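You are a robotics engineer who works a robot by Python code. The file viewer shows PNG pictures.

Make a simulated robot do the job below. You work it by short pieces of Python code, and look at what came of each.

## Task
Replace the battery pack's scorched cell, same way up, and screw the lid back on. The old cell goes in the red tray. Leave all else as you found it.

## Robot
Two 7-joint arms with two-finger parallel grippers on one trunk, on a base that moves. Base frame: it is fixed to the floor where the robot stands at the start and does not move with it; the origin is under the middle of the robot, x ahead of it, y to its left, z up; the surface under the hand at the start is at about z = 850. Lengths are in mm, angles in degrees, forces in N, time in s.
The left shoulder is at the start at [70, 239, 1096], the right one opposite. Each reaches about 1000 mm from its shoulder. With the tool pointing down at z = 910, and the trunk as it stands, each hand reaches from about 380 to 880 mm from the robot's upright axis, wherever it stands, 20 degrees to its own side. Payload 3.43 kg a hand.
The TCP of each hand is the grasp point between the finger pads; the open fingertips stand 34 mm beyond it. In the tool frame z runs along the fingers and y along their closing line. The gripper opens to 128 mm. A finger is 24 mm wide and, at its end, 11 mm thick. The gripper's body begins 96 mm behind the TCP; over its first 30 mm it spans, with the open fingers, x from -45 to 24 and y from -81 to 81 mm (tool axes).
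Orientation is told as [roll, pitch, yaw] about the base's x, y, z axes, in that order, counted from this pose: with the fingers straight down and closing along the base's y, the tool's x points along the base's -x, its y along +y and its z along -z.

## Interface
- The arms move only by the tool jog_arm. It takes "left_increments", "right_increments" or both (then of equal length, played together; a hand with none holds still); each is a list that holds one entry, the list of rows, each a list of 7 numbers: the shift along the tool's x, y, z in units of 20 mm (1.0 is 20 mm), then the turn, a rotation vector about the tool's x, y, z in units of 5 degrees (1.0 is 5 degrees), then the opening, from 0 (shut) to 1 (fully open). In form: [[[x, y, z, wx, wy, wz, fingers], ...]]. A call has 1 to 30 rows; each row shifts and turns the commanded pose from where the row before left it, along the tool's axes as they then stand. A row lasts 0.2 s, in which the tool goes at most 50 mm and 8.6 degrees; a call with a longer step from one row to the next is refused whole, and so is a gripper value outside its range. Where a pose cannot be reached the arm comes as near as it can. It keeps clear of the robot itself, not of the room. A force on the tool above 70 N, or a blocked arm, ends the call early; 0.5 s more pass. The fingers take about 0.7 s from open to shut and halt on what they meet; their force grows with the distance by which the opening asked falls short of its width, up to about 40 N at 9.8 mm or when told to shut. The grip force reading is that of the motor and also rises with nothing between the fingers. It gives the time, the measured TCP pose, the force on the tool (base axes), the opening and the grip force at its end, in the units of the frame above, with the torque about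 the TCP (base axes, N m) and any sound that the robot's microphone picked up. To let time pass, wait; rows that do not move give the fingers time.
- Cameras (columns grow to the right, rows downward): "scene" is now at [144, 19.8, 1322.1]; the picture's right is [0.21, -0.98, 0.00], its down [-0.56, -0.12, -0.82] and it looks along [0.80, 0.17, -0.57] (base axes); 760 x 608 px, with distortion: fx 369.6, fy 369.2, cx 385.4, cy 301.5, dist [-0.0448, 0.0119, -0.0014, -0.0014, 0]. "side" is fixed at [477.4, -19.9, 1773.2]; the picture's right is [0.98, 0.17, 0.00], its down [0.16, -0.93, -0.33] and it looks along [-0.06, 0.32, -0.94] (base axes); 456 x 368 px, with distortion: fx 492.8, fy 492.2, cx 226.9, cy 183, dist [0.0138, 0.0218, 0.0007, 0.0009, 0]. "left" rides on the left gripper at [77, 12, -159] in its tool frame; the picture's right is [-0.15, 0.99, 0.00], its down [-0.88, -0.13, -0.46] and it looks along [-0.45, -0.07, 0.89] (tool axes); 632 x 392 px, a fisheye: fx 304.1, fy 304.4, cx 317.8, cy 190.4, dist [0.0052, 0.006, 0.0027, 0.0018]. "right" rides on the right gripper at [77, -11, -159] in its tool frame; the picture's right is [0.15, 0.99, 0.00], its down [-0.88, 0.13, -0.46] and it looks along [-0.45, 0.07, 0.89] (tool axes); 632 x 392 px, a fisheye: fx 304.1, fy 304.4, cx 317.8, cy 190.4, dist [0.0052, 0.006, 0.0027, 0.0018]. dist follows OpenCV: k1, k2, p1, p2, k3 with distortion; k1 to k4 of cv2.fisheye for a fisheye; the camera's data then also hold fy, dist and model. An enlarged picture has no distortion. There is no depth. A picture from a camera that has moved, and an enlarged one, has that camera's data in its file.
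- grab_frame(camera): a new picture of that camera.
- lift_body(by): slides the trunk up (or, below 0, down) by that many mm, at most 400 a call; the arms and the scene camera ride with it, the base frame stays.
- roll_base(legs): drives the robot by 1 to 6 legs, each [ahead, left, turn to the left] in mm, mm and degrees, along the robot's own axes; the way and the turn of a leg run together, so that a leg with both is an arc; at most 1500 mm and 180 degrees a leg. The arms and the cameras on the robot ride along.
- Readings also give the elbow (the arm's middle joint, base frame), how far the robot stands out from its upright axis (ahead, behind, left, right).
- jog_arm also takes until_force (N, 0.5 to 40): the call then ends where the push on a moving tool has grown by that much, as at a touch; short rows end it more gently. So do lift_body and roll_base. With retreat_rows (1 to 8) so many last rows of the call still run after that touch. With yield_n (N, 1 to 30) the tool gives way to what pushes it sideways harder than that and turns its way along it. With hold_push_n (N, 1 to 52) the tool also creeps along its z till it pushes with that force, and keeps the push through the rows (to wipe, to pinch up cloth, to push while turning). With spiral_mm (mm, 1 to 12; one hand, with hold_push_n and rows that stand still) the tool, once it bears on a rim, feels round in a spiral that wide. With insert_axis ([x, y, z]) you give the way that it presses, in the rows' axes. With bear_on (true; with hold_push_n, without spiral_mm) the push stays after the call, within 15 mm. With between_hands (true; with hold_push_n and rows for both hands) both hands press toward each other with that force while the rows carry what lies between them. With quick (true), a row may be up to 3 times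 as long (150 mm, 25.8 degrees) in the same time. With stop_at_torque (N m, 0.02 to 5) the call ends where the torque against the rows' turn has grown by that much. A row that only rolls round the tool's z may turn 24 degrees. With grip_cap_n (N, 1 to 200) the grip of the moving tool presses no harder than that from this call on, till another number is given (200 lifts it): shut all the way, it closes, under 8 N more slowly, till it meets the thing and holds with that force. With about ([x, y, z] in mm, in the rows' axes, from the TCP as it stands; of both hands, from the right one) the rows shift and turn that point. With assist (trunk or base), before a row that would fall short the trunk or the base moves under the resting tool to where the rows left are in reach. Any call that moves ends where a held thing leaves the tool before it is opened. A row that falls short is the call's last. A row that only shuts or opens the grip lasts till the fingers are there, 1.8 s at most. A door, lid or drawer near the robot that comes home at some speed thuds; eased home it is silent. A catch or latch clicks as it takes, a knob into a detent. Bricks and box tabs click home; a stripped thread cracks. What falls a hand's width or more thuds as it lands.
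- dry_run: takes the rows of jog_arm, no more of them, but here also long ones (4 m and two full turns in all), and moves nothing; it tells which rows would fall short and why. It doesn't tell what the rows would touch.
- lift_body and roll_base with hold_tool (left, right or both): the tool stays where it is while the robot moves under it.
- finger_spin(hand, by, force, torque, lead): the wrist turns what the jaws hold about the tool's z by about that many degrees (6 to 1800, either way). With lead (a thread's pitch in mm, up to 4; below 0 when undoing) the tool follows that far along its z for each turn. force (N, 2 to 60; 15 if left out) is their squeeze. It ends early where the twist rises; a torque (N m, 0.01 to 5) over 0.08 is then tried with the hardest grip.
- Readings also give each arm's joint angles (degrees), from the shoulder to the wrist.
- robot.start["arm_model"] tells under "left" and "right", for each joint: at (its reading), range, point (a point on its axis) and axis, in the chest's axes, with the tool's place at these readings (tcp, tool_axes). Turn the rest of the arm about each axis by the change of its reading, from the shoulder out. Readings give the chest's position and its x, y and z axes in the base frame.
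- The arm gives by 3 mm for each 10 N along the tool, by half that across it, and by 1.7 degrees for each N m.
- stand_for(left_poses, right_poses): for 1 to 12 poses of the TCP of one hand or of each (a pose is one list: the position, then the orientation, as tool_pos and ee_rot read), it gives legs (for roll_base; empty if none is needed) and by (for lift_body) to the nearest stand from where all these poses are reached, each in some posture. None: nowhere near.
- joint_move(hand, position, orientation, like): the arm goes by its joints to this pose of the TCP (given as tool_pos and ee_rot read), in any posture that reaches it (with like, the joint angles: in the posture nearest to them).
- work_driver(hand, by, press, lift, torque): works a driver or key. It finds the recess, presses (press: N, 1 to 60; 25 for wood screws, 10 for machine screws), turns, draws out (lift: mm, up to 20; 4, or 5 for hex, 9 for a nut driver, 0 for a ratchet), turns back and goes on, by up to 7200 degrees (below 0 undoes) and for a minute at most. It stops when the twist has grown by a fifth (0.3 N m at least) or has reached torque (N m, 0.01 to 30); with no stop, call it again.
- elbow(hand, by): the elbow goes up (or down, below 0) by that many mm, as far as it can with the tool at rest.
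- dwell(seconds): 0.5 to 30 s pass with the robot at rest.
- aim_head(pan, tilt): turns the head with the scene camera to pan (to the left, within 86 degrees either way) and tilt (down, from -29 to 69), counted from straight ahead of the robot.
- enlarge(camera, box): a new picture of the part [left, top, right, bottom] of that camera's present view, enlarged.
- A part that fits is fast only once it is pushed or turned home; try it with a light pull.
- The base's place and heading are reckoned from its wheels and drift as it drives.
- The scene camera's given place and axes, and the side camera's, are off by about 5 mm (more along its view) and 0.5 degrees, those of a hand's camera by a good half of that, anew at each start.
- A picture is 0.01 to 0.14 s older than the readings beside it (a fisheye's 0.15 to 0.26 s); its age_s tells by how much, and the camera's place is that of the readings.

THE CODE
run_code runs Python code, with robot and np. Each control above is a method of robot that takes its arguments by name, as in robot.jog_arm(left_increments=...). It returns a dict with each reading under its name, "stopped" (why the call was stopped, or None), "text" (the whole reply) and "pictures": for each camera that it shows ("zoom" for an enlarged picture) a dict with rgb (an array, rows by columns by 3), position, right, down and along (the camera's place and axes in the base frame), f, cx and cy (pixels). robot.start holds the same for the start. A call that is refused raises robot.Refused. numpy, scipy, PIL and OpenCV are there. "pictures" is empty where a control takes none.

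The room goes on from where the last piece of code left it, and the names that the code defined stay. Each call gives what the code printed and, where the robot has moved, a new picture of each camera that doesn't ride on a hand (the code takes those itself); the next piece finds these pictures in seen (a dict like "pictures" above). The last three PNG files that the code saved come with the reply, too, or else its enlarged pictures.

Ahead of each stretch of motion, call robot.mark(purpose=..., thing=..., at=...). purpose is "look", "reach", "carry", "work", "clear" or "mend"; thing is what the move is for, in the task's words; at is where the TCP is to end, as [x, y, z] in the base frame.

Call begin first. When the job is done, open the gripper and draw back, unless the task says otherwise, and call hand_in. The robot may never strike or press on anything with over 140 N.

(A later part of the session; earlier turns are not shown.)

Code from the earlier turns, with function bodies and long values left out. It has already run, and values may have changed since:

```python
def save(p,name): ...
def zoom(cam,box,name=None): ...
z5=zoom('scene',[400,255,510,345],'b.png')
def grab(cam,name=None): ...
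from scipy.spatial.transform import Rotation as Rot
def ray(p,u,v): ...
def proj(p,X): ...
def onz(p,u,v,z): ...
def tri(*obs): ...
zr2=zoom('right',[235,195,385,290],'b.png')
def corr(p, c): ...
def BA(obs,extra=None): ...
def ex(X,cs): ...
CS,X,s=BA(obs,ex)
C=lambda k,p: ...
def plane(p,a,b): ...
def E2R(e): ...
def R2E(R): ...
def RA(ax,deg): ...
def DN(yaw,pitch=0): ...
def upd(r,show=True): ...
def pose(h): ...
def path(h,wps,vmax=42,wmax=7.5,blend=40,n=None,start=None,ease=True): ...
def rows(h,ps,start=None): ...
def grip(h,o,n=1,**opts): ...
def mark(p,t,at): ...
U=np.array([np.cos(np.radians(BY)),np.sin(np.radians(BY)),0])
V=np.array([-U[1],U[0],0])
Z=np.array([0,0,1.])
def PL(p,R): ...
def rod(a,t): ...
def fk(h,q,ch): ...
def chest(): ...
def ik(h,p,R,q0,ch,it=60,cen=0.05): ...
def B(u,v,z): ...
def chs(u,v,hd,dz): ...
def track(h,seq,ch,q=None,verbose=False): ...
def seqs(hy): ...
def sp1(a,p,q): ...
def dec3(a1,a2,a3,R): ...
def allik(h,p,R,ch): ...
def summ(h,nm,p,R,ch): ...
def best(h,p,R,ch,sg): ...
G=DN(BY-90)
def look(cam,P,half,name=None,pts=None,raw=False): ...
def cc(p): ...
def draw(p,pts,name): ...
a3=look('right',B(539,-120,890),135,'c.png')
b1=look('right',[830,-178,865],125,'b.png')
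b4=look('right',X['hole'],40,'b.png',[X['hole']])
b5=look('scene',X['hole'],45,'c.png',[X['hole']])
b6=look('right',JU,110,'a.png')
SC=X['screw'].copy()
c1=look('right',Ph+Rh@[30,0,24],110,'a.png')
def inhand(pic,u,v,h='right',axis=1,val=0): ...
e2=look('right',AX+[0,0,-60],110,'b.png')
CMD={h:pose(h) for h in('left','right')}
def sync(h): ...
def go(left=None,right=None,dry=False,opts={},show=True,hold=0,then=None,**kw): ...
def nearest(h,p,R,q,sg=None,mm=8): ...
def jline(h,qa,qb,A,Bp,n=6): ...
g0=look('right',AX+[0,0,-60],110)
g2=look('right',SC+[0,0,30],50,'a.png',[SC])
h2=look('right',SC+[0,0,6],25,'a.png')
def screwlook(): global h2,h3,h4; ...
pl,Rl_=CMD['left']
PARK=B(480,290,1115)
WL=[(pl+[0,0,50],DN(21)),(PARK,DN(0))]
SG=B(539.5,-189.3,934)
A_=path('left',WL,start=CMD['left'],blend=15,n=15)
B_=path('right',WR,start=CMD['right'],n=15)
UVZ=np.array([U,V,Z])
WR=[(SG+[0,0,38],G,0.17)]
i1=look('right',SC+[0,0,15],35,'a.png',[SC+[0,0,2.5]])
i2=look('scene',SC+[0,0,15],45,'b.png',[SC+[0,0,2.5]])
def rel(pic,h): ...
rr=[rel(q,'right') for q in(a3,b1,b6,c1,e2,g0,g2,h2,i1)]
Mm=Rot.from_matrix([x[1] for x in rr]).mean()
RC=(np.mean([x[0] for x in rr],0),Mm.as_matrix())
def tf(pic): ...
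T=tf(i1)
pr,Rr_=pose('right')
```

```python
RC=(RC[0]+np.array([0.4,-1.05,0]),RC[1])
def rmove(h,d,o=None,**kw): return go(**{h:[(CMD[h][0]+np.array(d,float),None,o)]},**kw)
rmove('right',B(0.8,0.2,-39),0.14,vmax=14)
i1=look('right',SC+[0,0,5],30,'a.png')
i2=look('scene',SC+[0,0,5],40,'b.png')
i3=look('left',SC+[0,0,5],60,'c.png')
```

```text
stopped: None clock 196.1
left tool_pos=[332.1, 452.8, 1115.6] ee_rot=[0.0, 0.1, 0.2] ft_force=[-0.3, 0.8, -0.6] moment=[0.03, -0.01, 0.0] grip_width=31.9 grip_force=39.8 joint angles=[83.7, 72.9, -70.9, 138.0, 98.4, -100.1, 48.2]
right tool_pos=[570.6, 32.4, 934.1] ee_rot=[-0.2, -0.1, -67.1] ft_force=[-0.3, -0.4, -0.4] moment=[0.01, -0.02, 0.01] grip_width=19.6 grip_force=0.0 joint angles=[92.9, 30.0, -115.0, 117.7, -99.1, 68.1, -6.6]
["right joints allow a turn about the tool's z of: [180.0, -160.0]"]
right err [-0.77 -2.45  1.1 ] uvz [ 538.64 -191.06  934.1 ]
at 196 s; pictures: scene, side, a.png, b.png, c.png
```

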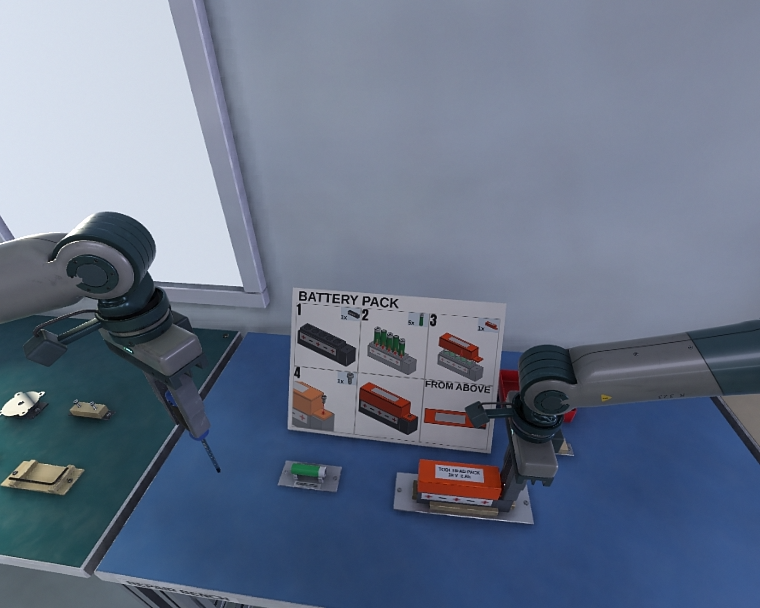

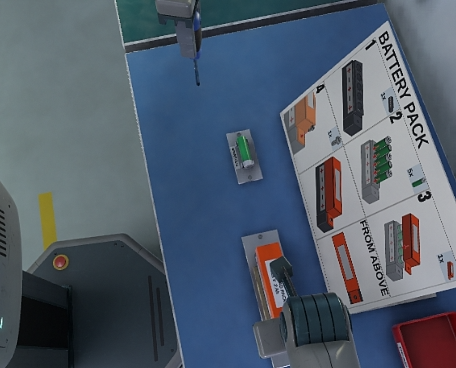

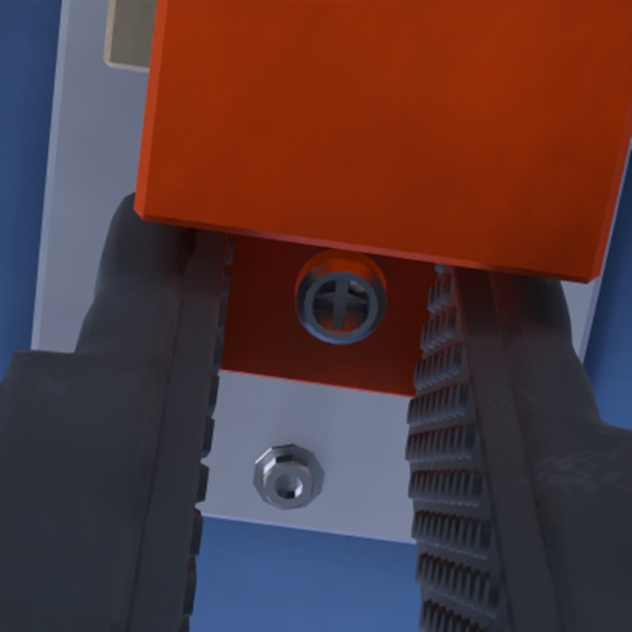

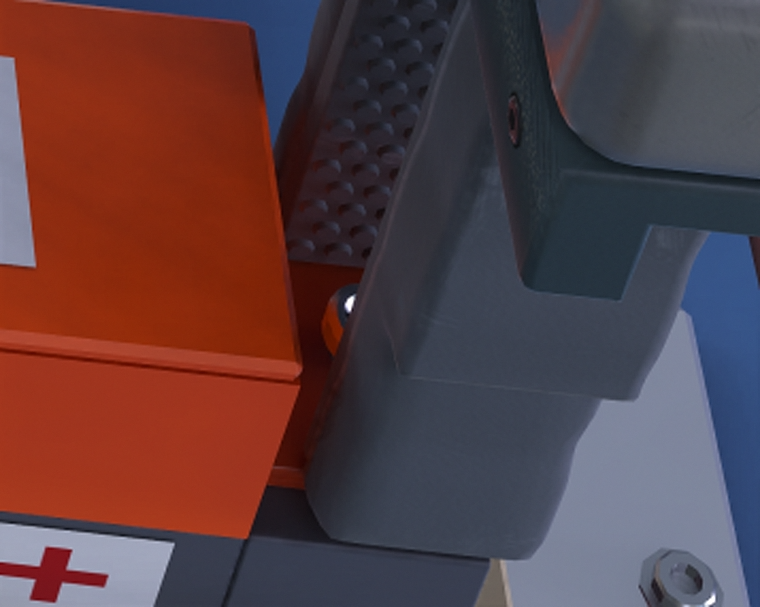

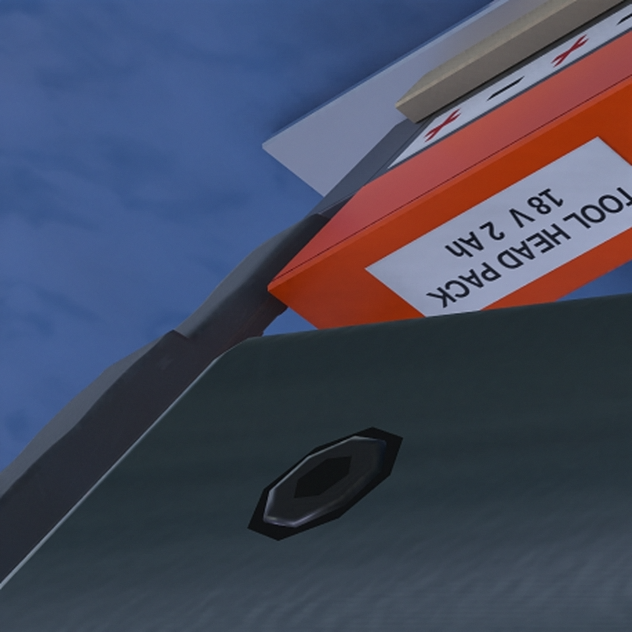

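```python
def onu(p,a,b,u):
    o,d=ray(p,a,b); return UVZ@(o+d*(u-o@U)/(d@U))
s_=cc(i2)
print('pad bottom',onu(s_,330,263,539.3+10.5),'head top',onu(s_,367,313,539.5),'tab edge',onu(s_,285,467,539.3-14),'lid',onu(s_,300,376,519.3))
T=tf(i1); print(onz(T,341,302,28.5))
grip('right',0.0,grip_cap_n=20)
SGm=pose('right')
j1=look('right',SC+[0,0,5],30,'a.png')
```

```text
pad bottom [ 549.8  -185.56  897.85] head top [ 539.5  -186.61  906.49] tab edge [ 525.3  -177.09  898.21] lid [ 519.3  -172.52  928.58]
[ 4.58  0.97 28.5 ]
stopped: None clock 196.8
left tool_pos=[332.0, 452.9, 1115.5] ee_rot=[0.0, 0.1, 0.2] ft_force=[0.5, 0.4, -0.7] moment=[0.0, -0.02, 0.01] grip_width=31.9 grip_force=39.9 joint angles=[83.7, 72.9, -70.9, 137.9, 98.4, -100.1, 48.2]
right tool_pos=[570.8, 32.3, 933.8] ee_rot=[0.0, -0.1, -67.1] ft_force=[-0.4, 0.7, 0.7] moment=[0.04, 0.02, -0.01] grip_width=8.2 grip_force=18.4 joint angles=[92.9, 30.1, -115.0, 117.8, -99.4, 68.1, -6.5]
["right joints allow a turn about the tool's z of: [180.0, -160.0]"]
at 197 s; pictures: scene, side, a.png
```

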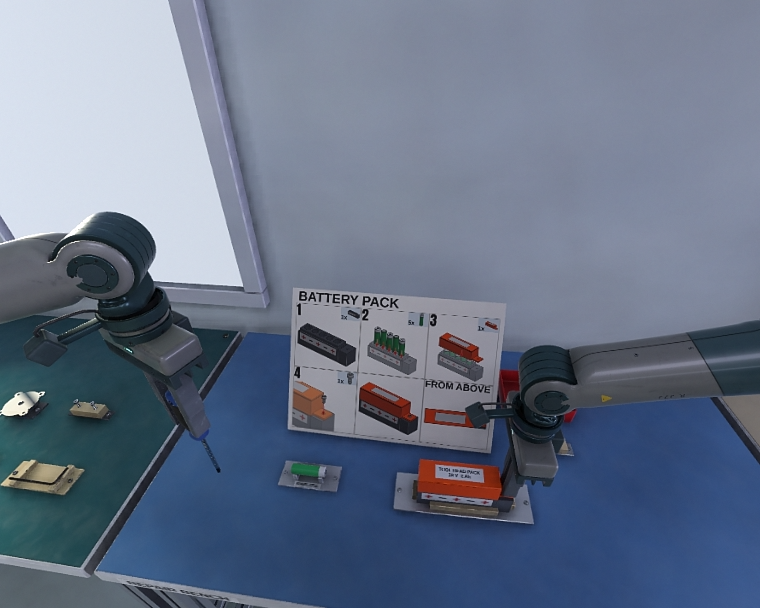

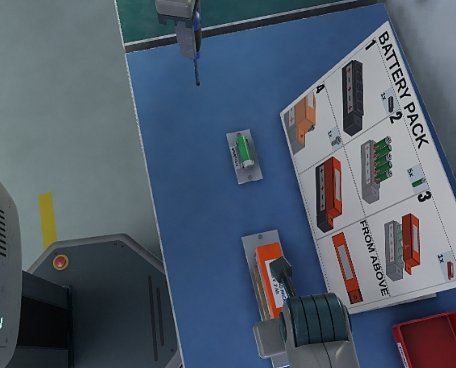

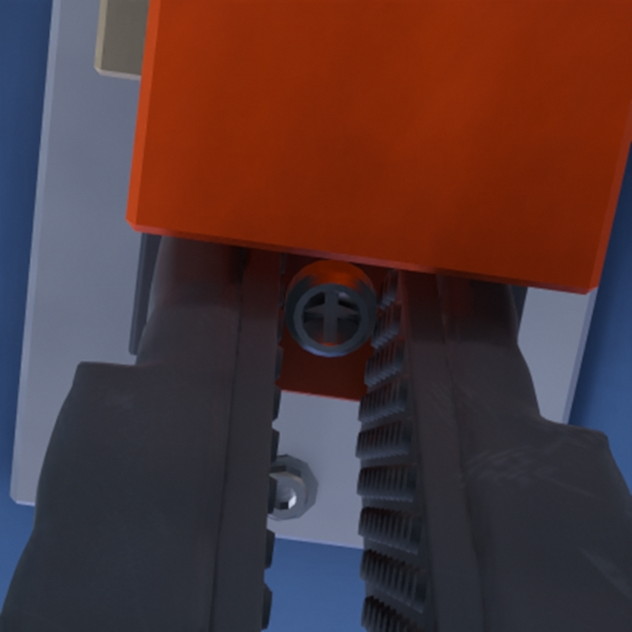

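```python
HOLE=tri((cc(b4),291,348),(cc(b5),379,306),(C('s',z5),516,450),(C('r',zr2),473,319)); print(HOLE); HOLE=HOLE[0]
HP=HOLE-V*4.6+Z*(34+16)
SG_cmd=CMD['right']
mark('carry','screw',HP-Z*15)
r=rmove('right',[0,0,11],vmax=4,opts=dict(until_force=7))
if not r['stopped']:
    sync('right')
    go(right=[(CMD['right'][0]+B(3,-10,14),G),(HP+Z*14,G),(HP,G)],vmax=32,blend=15)
    k1=look('right',HOLE+[0,0,8],25,'a.png',[HOLE])
    k2=look('scene',HOLE+[0,0,10],40,'b.png',[HOLE])
    k3=look('scene',SC+[0,0,0],40,'c.png')
```

```text
(array([729.65, -35.39, 870.66]), array([1.33, 0.54, 0.5 , 0.6 ]))
stopped: None clock 197.9
left tool_pos=[332.0, 452.8, 1115.6] ee_rot=[0.0, 0.1, 0.2] ft_force=[0.3, -0.2, -1.0] moment=[0.01, 0.02, 0.0] grip_width=31.9 grip_force=40.1 joint angles=[83.7, 72.9, -70.9, 137.9, 98.4, -100.1, 48.2]
right tool_pos=[569.3, 33.1, 944.4] ee_rot=[0.1, -0.1, -67.2] ft_force=[0.5, 0.5, -0.5] moment=[-0.02, -0.03, -0.04] grip_width=8.2 grip_force=18.3 joint angles=[93.8, 30.2, -114.4, 118.3, -98.4, 68.7, -6.5]
["right joints allow a turn about the tool's z of: [180.0, -160.0]"]
right err [-2.07 -1.75  0.4 ] uvz [ 537.71 -189.91  944.4 ]
stopped: None clock 200.1
left tool_pos=[332.2, 452.4, 1115.4] ee_rot=[0.0, 0.1, 0.2] ft_force=[0.2, -0.3, -0.6] moment=[0.01, 0.04, 0.0] grip_width=31.9 grip_force=40.6 joint angles=[83.8, 72.9, -70.9, 138.0, 98.5, -100.1, 48.3]
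right tool_pos=[733.2, -42.1, 921.6] ee_rot=[0.0, 0.0, -67.2] ft_force=[-0.4, -0.1, -0.4] moment=[0.03, -0.06, -0.02] grip_width=8.2 grip_force=18.1 joint angles=[91.7, 37.6, -114.4, 94.4, -90.7, 66.4, -38.8]
["right joints allow a turn about the tool's z of: [210.0, -130.0]"]
right err [ 1.77 -2.47  0.94] uvz [ 659.71 -322.71  921.6 ]
at 200 s; pictures: scene, side, a.png, b.png, c.png
```

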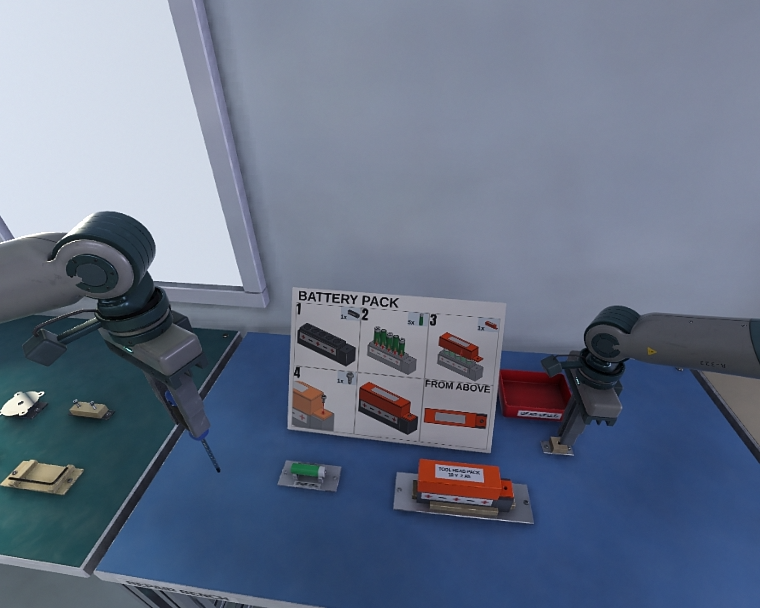

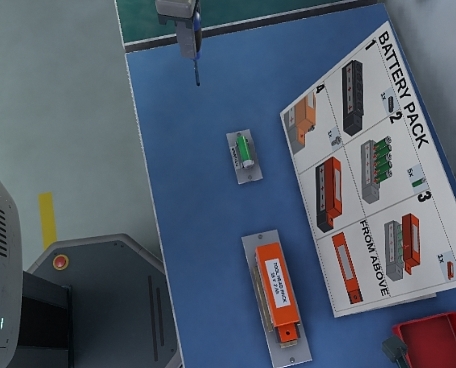

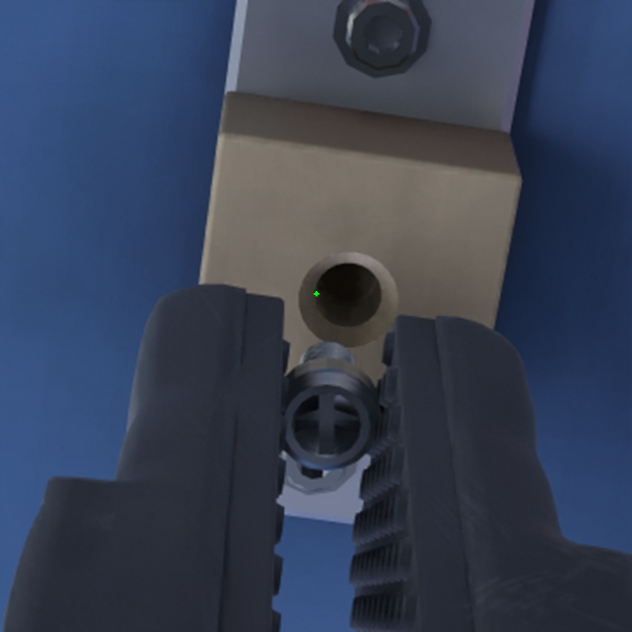

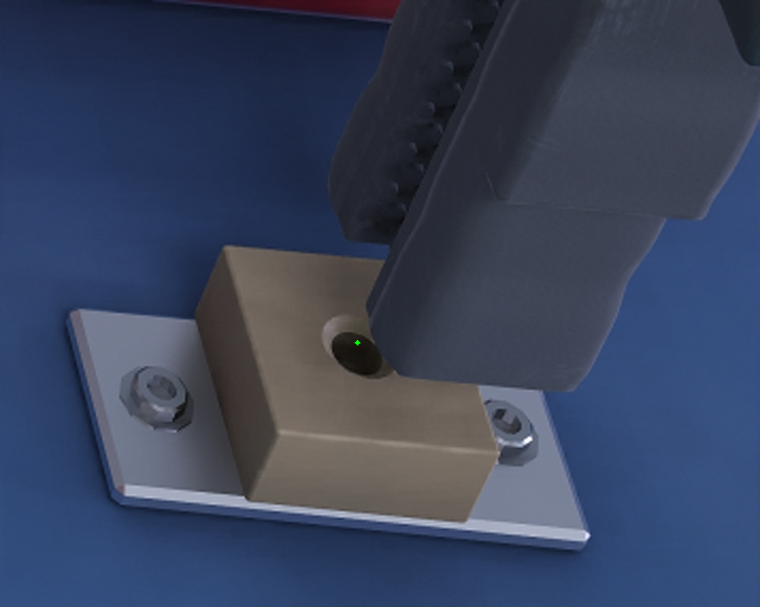

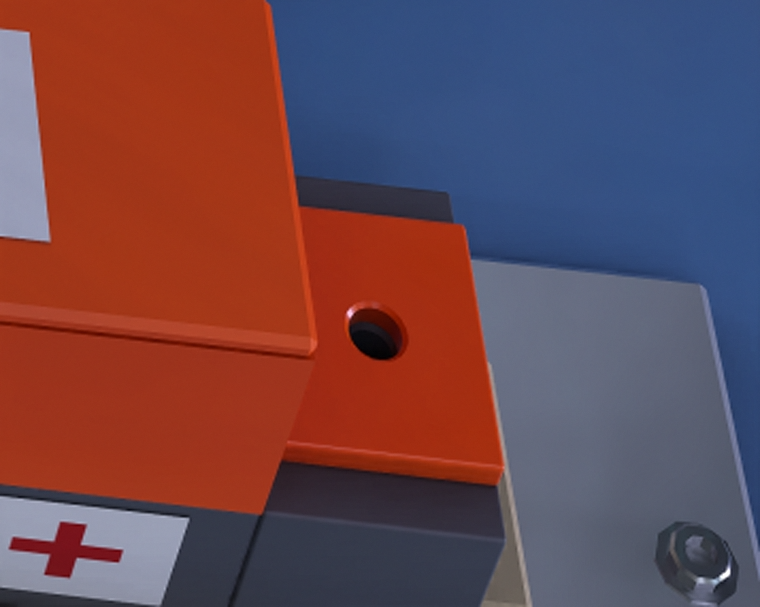

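```python
T=tf(k1)
print('head',onz(T,327,422,27.5),'tip',onz(T,328,368,41),'pads',onz(T,284,298,34),onz(T,397,316,34))
for z in(49,51,53): print(z,onz(T,349,300,z),np.linalg.norm(onz(T,219,133,z)-onz(T,522,178,z)))
print(UVZ@tri((cc(k1),349,300),(cc(k2),359,346))[0],UVZ@tri((cc(k1),397,316),(cc(k2),350,239))[0], UVZ@tri((cc(k1),219,133),(cc(k2),277,432))[0],UVZ@tri((cc(k1),522,178),(cc(k2),225,246))[0])
```

```text
head [ 3.66 -0.13 27.5 ] tip [ 3.54  0.   41.  ] pads [11.81 -5.04 34.  ] [11.62  4.78 34.  ]
49 [ 7.46  1.4  49.  ] 27.48393448370238
51 [ 6.8   1.52 51.  ] 27.747915344272027
53 [ 6.14  1.64 53.  ] 28.01189620484168
[ 662.47 -317.47  865.07] [ 665.72 -312.34  883.18] [ 648.13 -303.33  865.23] [ 676.6  -303.73  864.36]
at 200 s; pictures: none, as the robot has not moved
```

```python
rmove('right',B(1.65,2.7,-9),vmax=8)
k1=look('right',HOLE+[0,0,2],25,'a.png')
```

```text
stopped: None clock 201.1
left tool_pos=[332.3, 452.4, 1115.4] ee_rot=[0.0, 0.1, 0.2] ft_force=[-0.4, 0.2, -0.3] moment=[-0.01, -0.02, 0.03] grip_width=31.9 grip_force=40.4 joint angles=[83.8, 72.9, -70.9, 138.0, 98.5, -100.1, 48.2]
right tool_pos=[732.2, -37.1, 912.4] ee_rot=[0.1, -0.1, -67.2] ft_force=[0.1, 0.4, -0.2] moment=[0.03, -0.04, -0.03] grip_width=8.2 grip_force=18.6 joint angles=[90.8, 36.8, -114.4, 93.6, -91.2, 66.0, -38.6]
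["right joints allow a turn about the tool's z of: [210.0, -130.0]"]
right err [ 0.29 -0.6   0.74] uvz [ 660.72 -317.71  912.4 ]
at 201 s; pictures: scene, side, a.png
```

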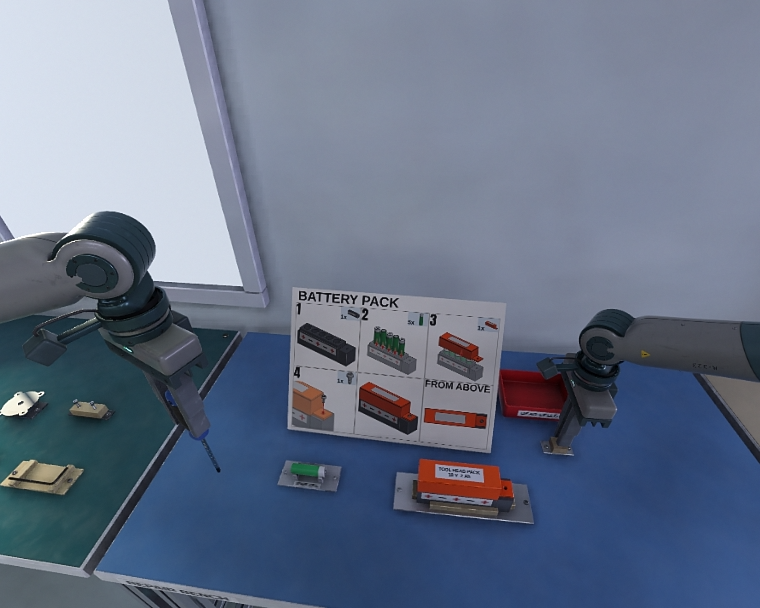

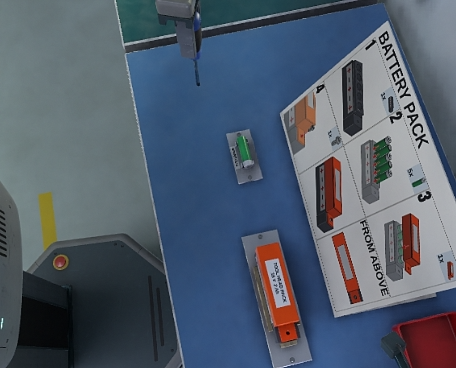

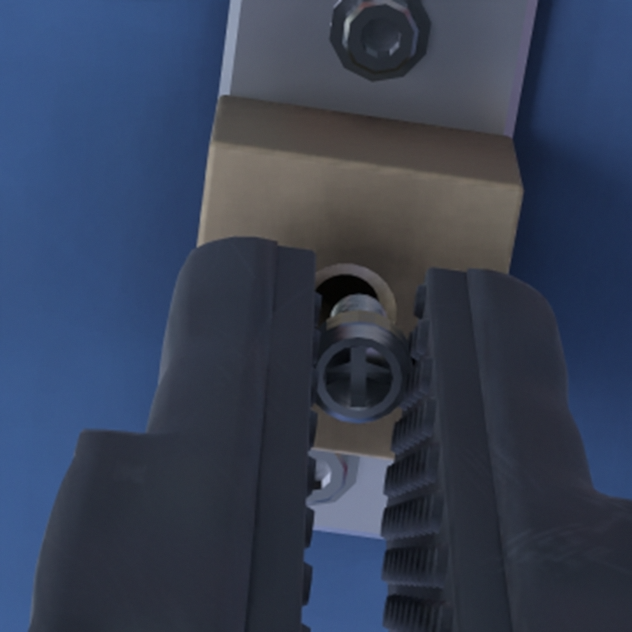

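```python
T=tf(k1); print(onz(T,345,313,43.3))
c=CMD['right'][0]
r=go(right=[(c+B(-1.0,0,-2),None),(c+B(-1.0,0,-10.5),None)],vmax=2.2,blend=1,opts=dict(until_force=3))
k1=look('right',HOLE+[0,0,2],25,'a.png')
k2=look('scene',HOLE+[0,0,5],35,'b.png')
```

```text
[ 3.23 -1.28 43.3 ]
stopped: stopped in row 5 (right hand): the force on the tool changed by as much as was asked; the commanded pose now lies on the row's line, as far along as the tool got clock 202.5
left tool_pos=[332.3, 452.3, 1115.5] ee_rot=[0.0, 0.1, 0.2] ft_force=[0.2, 0.4, -0.3] moment=[0.03, 0.02, 0.0] grip_width=31.9 grip_force=39.7 joint angles=[83.8, 72.9, -70.9, 137.9, 98.6, -100.2, 48.3]
right tool_pos=[732.6, -36.5, 910.2] ee_rot=[0.1, -0.1, -67.2] ft_force=[0.4, 0.5, 0.7] moment=[-0.03, 0.06, 0.01] grip_width=8.2 grip_force=18.3 joint angles=[90.7, 36.8, -114.7, 93.6, -91.3, 65.7, -38.5]
["right joints allow a turn about the tool's z of: [210.0, -130.0]", "stopped in row 5 (right hand): the force on the tool changed by as much as was asked; the commanded pose now lies on the row's line, as far along as the tool got"]
right err [1.61 0.39 9.04] uvz [ 661.32 -317.31  910.2 ]
at 202 s; pictures: scene, side, a.png, b.png
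```

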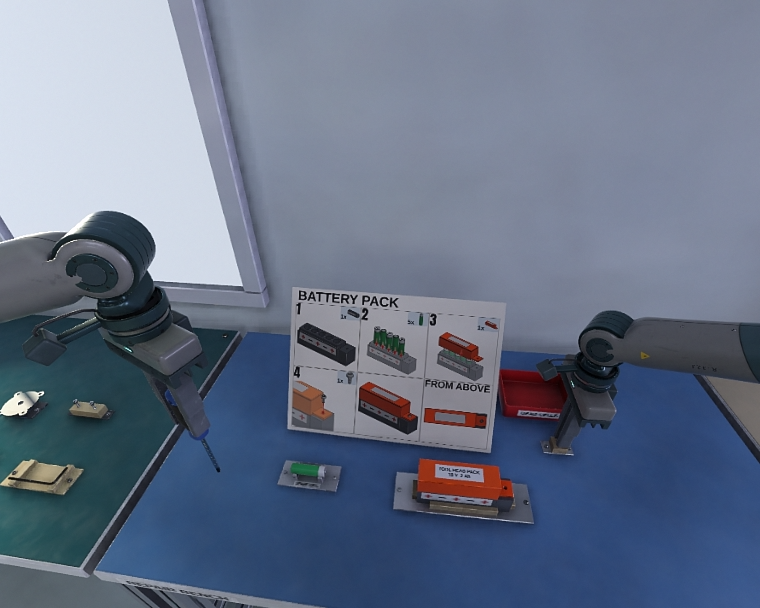

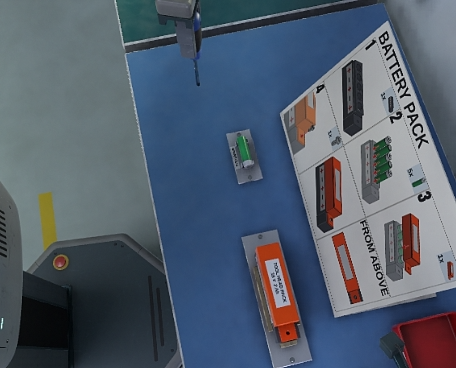

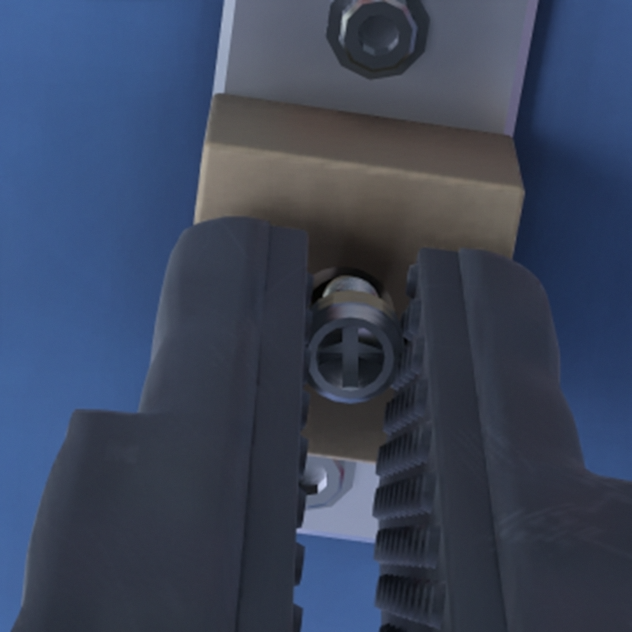

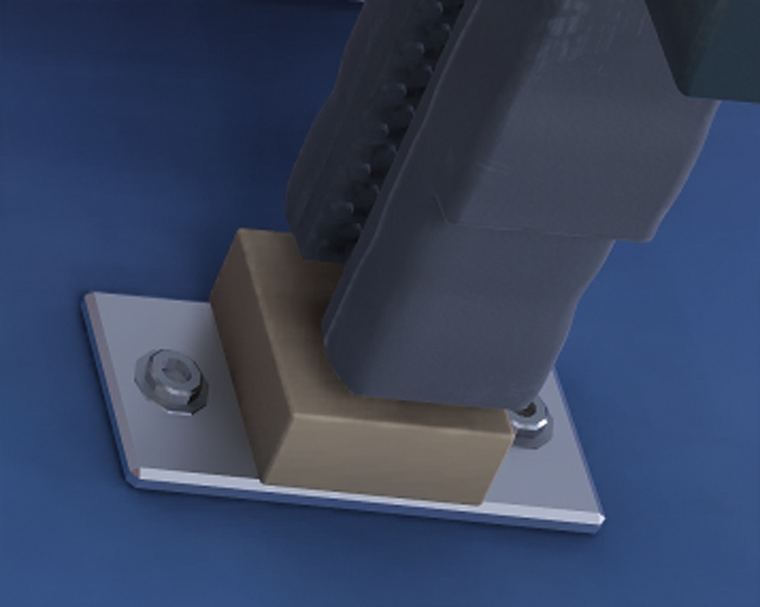

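```python
T=tf(k1); print(onz(T,344,317,40.5),onz(T,351,302,41))
c=CMD['right'][0]
r=go(right=[(c+B(-0.6,-1.3,-0.5),None),(c+B(-0.6,-1.3,-8),None)],vmax=1.6,blend=0.5,opts=dict(until_force=3))
k1=look('right',HOLE+[0,0,2],25,'a.png')
k2=look('scene',HOLE+[0,0,5],35,'b.png')
```

```text
[ 2.08 -0.48 40.5 ] [ 3.4  -0.04 41.  ]
stopped: None clock 204.0
left tool_pos=[332.2, 452.4, 1115.5] ee_rot=[0.0, 0.1, 0.2] ft_force=[0.3, -0.5, -0.9] moment=[0.02, 0.0, -0.01] grip_width=31.9 grip_force=40.2 joint angles=[83.8, 72.9, -70.9, 137.9, 98.6, -100.2, 48.3]
right tool_pos=[733.2, -37.6, 903.8] ee_rot=[0.1, -0.1, -67.2] ft_force=[0.7, 1.0, 2.5] moment=[0.0, 0.03, 0.0] grip_width=8.2 grip_force=18.4 joint angles=[90.1, 36.7, -114.7, 93.2, -91.6, 65.3, -38.7]
["right joints allow a turn about the tool's z of: [210.0, -130.0]"]
right err [0.65 0.33 1.6 ] uvz [ 661.45 -318.56  903.8 ]
at 204 s; pictures: scene, side, a.png, b.png
```

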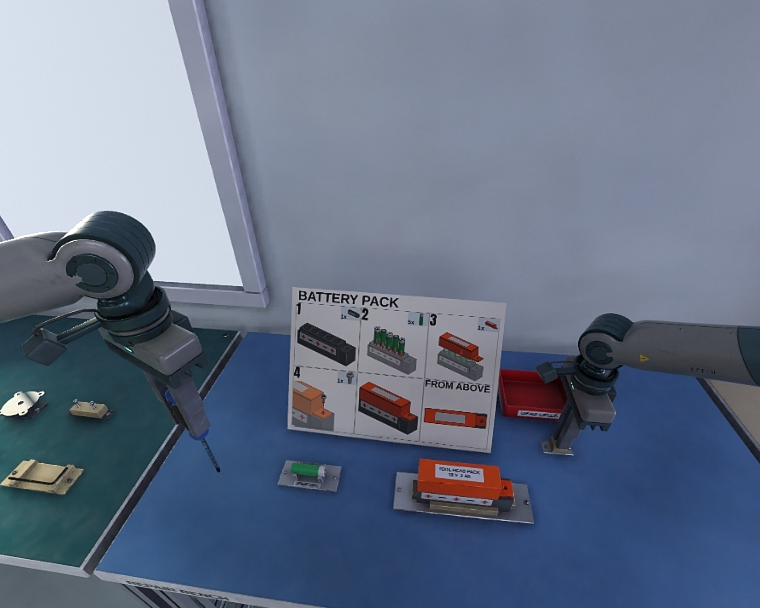

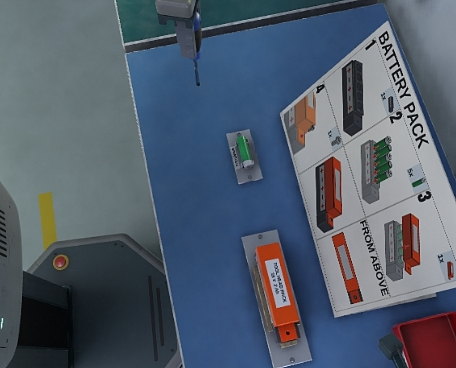

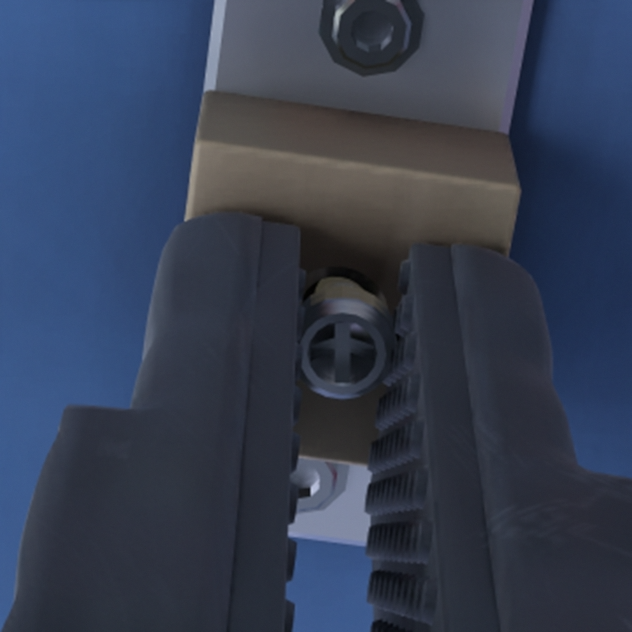

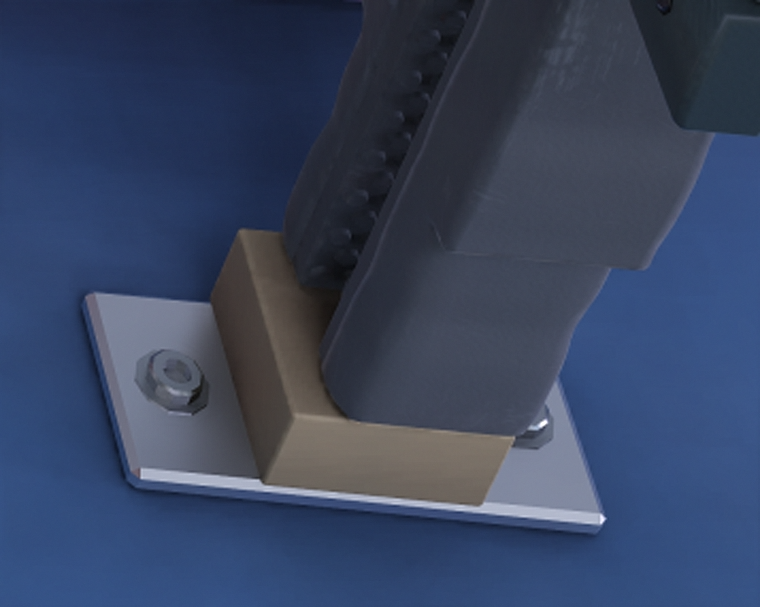

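```python
HPm=pose('right')
LG=B(540,-107,939)
mark('clear','screw',HPm[0]+Z*30)
grip('right',0.16)
k1=look('right',HOLE+[0,0,2],25,'a.png')
mark('reach','lid',LG)
go(right=[(CMD['right'][0]+Z*45,G,0.2),(LG+B(15,-50,48),G,0.45),(LG+Z*42,G,0.48)],blend=25,vmax=36)
k2=look('scene',HOLE+[0,0,5],35,'b.png')
k3=look('right',B(539,-110,925),100,'c.png',[X[n] for n in 'EFGH'])
```

```text
stopped: None clock 204.6
left tool_pos=[332.0, 452.4, 1115.4] ee_rot=[0.0, 0.1, 0.2] ft_force=[-0.4, 0.6, -0.5] moment=[0.0, -0.02, 0.0] grip_width=31.9 grip_force=39.8 joint angles=[83.8, 72.9, -70.9, 137.9, 98.5, -100.2, 48.2]
right tool_pos=[733.5, -37.3, 903.9] ee_rot=[0.0, 0.4, -67.5] ft_force=[1.5, 0.6, 4.6] moment=[-0.04, -0.04, -0.04] grip_width=19.6 grip_force=0.1 joint angles=[90.0, 36.8, -114.5, 92.9, -91.3, 65.2, -38.7]
["right joints allow a turn about the tool's z of: [210.0, -130.0]"]
stopped: None clock 207.2
left tool_pos=[333.0, 453.4, 1115.8] ee_rot=[0.0, 0.1, 0.2] ft_force=[0.6, 0.5, -0.4] moment=[0.04, -0.01, 0.01] grip_width=31.9 grip_force=40.1 joint angles=[83.8, 72.8, -70.9, 138.0, 98.5, -100.2, 48.4]
right tool_pos=[537.6, 111.1, 984.2] ee_rot=[-0.2, 0.1, -67.5] ft_force=[-0.4, 0.3, 0.2] moment=[0.03, 0.04, 0.01] grip_width=61.4 grip_force=0.1 joint angles=[96.4, 19.7, -110.0, 115.5, -92.2, 71.2, 0.2]
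["right joints allow a turn about the tool's z of: [170.0, -170.0]"]
right err [-1.71  0.67  3.2 ] uvz [ 538.68 -105.72  984.2 ]
at 207 s; pictures: scene, side, a.png, b.png, c.png
```

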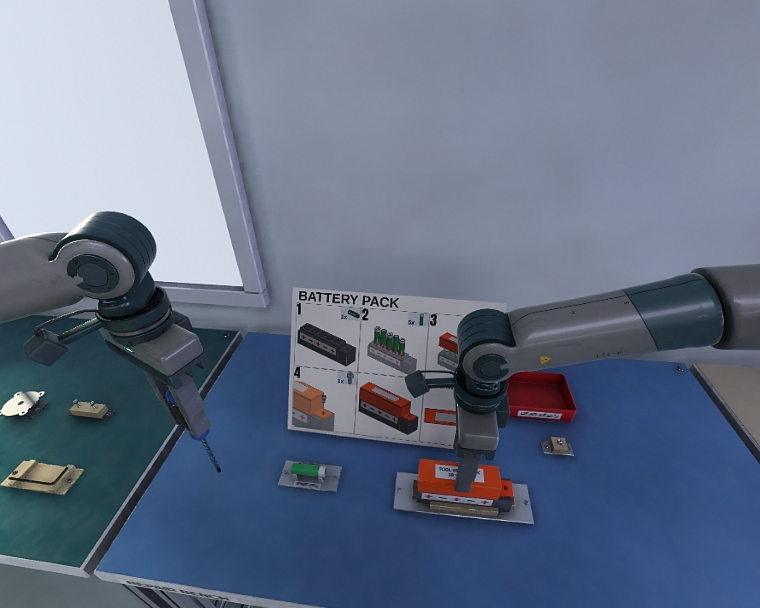

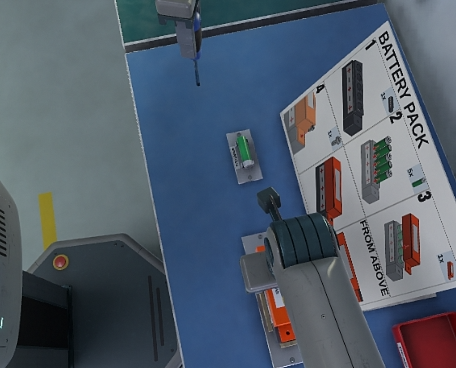

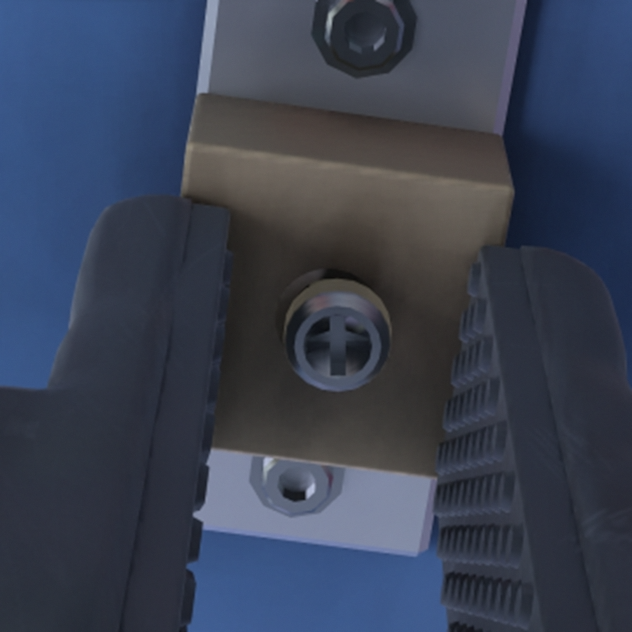

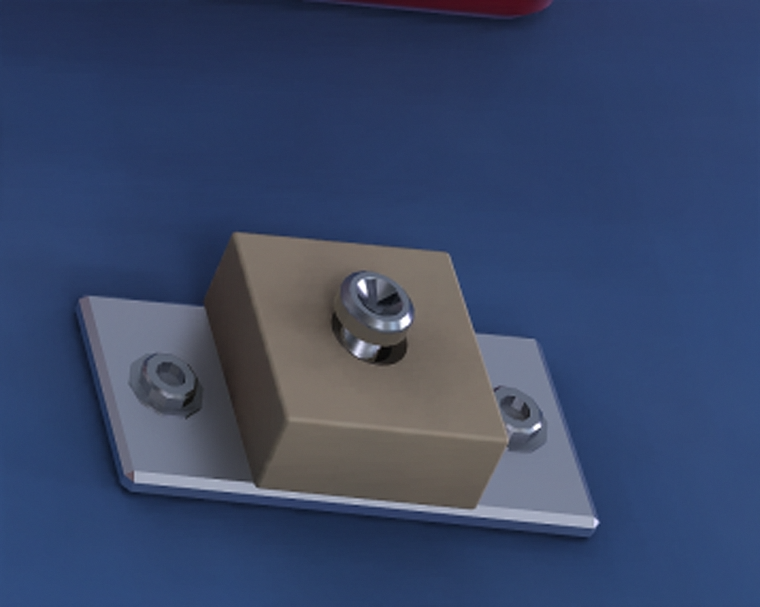

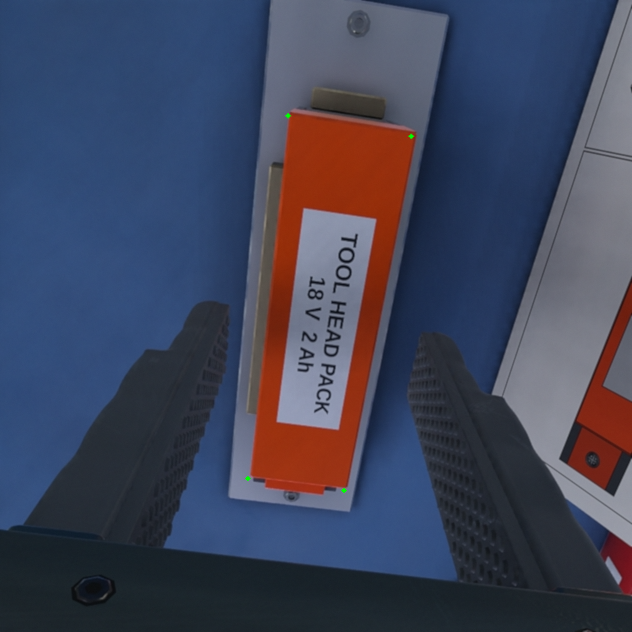

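```python
T=tf(k3); zz=pose('right')[0][2]-931
cn=np.array([onz(T,*q,zz) for q in((290,113),(415,132),(346,487),(252,477))]); print(cn,cn.mean(0))
dv=cn[0]+cn[1]-cn[2]-cn[3]; ang=np.degrees(np.arctan2(dv[1],dv[0])); print(ang)
c,Rc=CMD['right']
go(right=[(c+B(cn.mean(0)[1],0,-44),Rc@RA(Z,ang),0.42)],vmax=16,then=0.0,opts=dict(grip_cap_n=20))
LGm=pose('right'); LGc=CMD['right']
m0=look('right',B(539,-110,925),100,'a.png')
m1=look('scene',B(539,-115,905),110,'b.png')
```

```text
[[ 69.15 -20.08  53.2 ]
 [ 69.48  19.26  53.2 ]
 [-65.21  19.64  53.2 ]
 [-65.95 -19.03  53.2 ]] [ 1.87 -0.05 53.2 ]
-0.3038888936815146
stopped: None clock 209.3
left tool_pos=[333.1, 452.2, 1114.1] ee_rot=[0.0, 0.1, 0.2] ft_force=[0.0, 0.1, -0.6] moment=[0.0, 0.02, 0.02] grip_width=31.9 grip_force=40.1 joint angles=[83.8, 72.8, -70.9, 138.0, 98.5, -100.2, 48.3]
right tool_pos=[538.6, 111.6, 939.1] ee_rot=[-0.2, 0.2, -67.0] ft_force=[0.2, 0.1, 0.6] moment=[-0.03, 0.0, 0.03] grip_width=39.4 grip_force=19.3 joint angles=[92.1, 19.2, -112.2, 113.7, -97.1, 69.2, -0.2]
["right joints allow a turn about the tool's z of: [170.0, -170.0]"]
right err [-0.66  1.19  2.1 ] uvz [ 539.8  -105.65  939.1 ]
at 209 s; pictures: scene, side, a.png, b.png
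```

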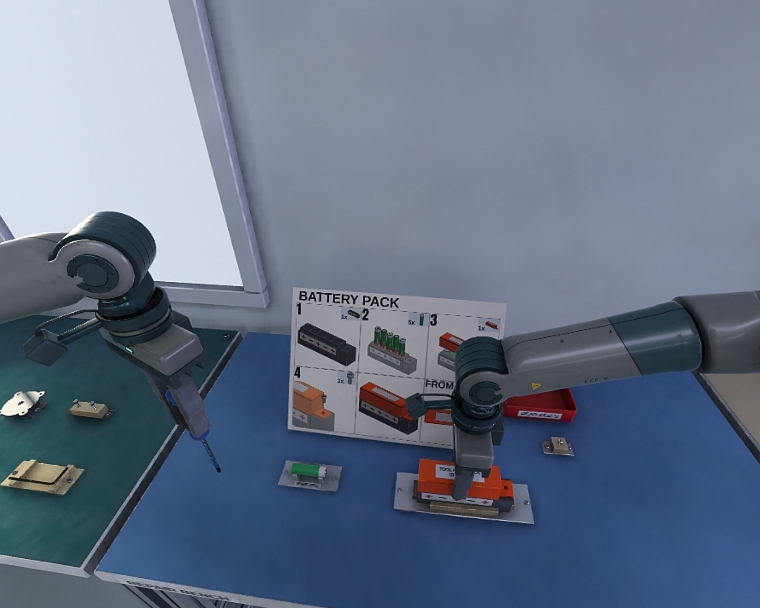

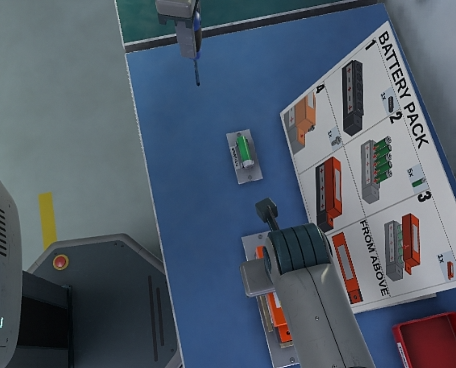

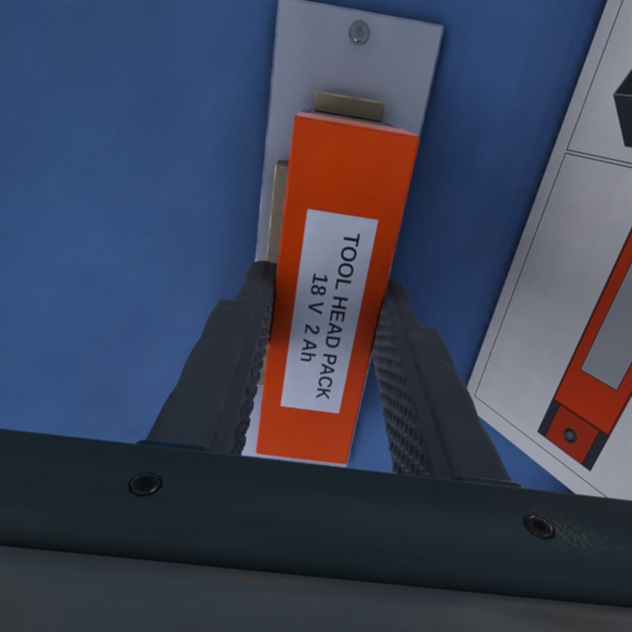

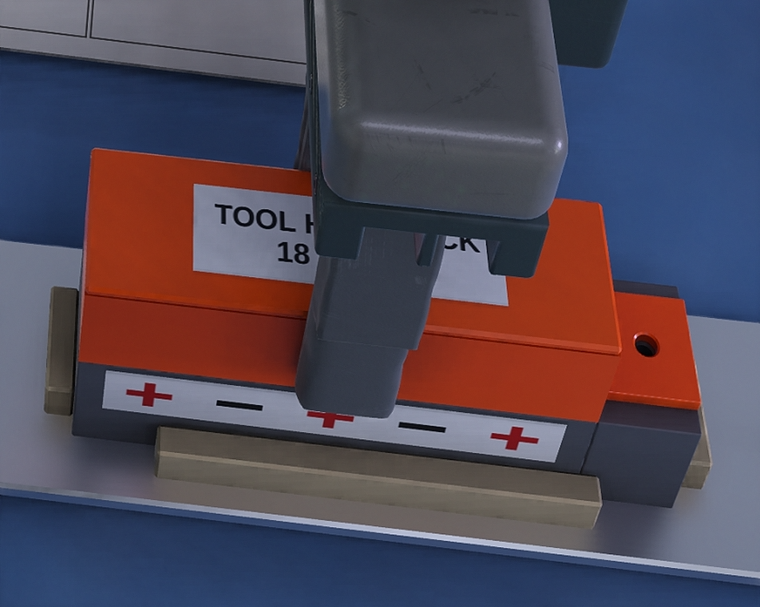

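```python
c,Rc=CMD['right']
LP=c+B(-92,-8,-45)
mark('carry','lid',LP)
r=rmove('right',[0,0,14],vmax=5,opts=dict(until_force=10))
n1=look('scene',B(539,-115,905),110,'a.png')
```

```text
stopped: None clock 210.6
left tool_pos=[333.1, 452.1, 1114.2] ee_rot=[0.0, 0.1, 0.2] ft_force=[0.2, 1.0, -0.9] moment=[0.0, -0.01, 0.03] grip_width=31.9 grip_force=39.6 joint angles=[83.8, 72.8, -70.9, 138.0, 98.5, -100.2, 48.3]
right tool_pos=[539.4, 111.5, 953.0] ee_rot=[-0.3, 0.3, -66.9] ft_force=[0.8, -0.7, 0.2] moment=[0.05, -0.02, 0.0] grip_width=39.8 grip_force=18.9 joint angles=[93.2, 19.5, -111.3, 114.2, -95.7, 70.0, -0.5]
["right joints allow a turn about the tool's z of: [170.0, -170.0]"]
right err [0.14 1.09 2.  ] uvz [ 540.5  -106.05  953.  ]
at 211 s; pictures: scene, side, a.png
```

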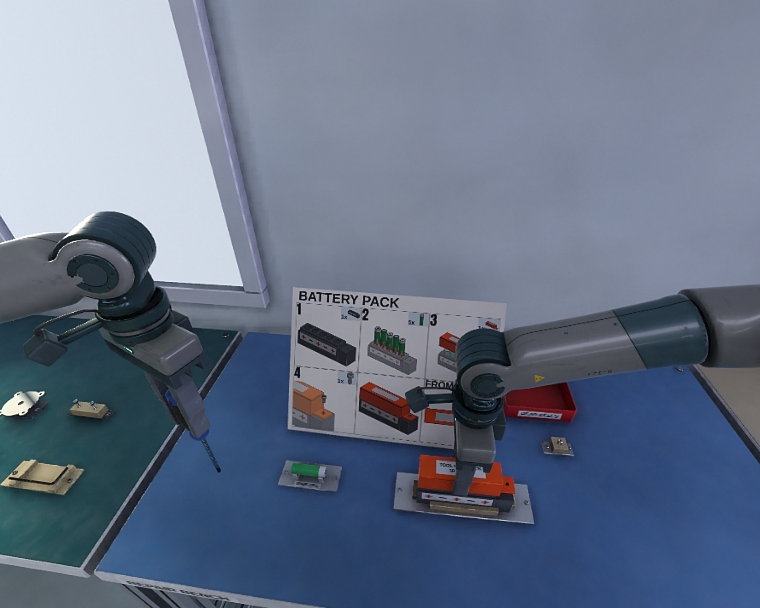

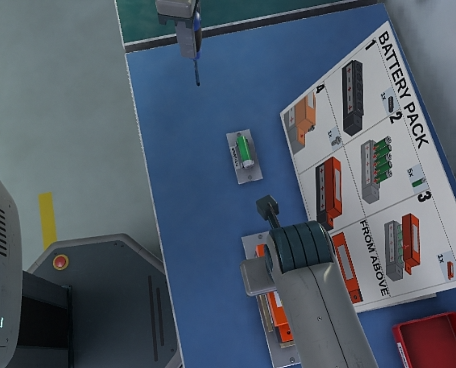

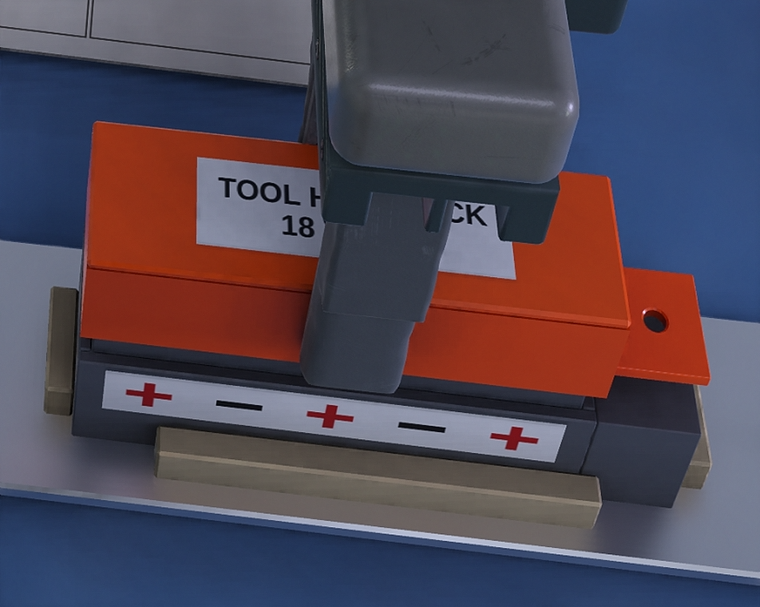

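```python
go(right=[(c+Z*54,None),(LP+Z*99,None),(LP+Z*9,None)],vmax=30,blend=15)
r=rmove('right',[0,0,-14],vmax=3.5,opts=dict(until_force=3))
n2=look('scene',B(539,-105,905),85,'a.png')
n3=look('side',B(539,-105,915),90,'b.png')
n4=look('right',B(539,-105,915),80,'c.png')
```

```text
stopped: None clock 213.0
left tool_pos=[333.1, 451.9, 1114.4] ee_rot=[0.0, 0.1, 0.2] ft_force=[0.5, 0.4, -1.1] moment=[0.01, 0.04, 0.04] grip_width=31.9 grip_force=39.9 joint angles=[83.6, 72.8, -71.0, 138.0, 98.2, -100.0, 48.3]
right tool_pos=[455.1, 68.2, 903.4] ee_rot=[-0.3, 0.2, -66.9] ft_force=[-0.4, 0.5, -0.7] moment=[-0.03, -0.01, 0.0] grip_width=39.8 grip_force=18.4 joint angles=[87.8, 19.2, -116.7, 126.9, -109.0, 69.5, 16.1]
["right joints allow a turn about the tool's z of: [170.0, -200.0]"]
right err [-2.44  0.79  2.4 ] uvz [ 446.01 -113.33  903.4 ]
stopped: stopped in row 6 (right hand): the force on the tool changed by as much as was asked; the commanded pose now lies on the row's line, as far along as the tool got clock 214.7
left tool_pos=[333.3, 452.1, 1114.0] ee_rot=[-0.1, 0.1, 0.2] ft_force=[0.4, -0.2, -0.9] moment=[0.0, 0.0, 0.03] grip_width=31.9 grip_force=39.9 joint angles=[83.6, 72.8, -71.0, 137.9, 98.2, -100.0, 48.3]
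right tool_pos=[456.6, 69.3, 893.2] ee_rot=[-0.3, 0.3, -66.9] ft_force=[-0.5, -0.5, -0.5] moment=[0.03, 0.03, 0.0] grip_width=39.8 grip_force=18.3 joint angles=[86.8, 19.2, -117.2, 126.3, -110.2, 69.2, 15.9]
["right joints allow a turn about the tool's z of: [180.0, -200.0]", "stopped in row 6 (right hand): the force on the tool changed by as much as was asked; the commanded pose now lies on the row's line, as far along as the tool got"]
right err [-0.94  1.89  6.2 ] uvz [ 447.82 -112.9   893.2 ]
at 215 s; pictures: scene, side, a.png, b.png, c.png
```

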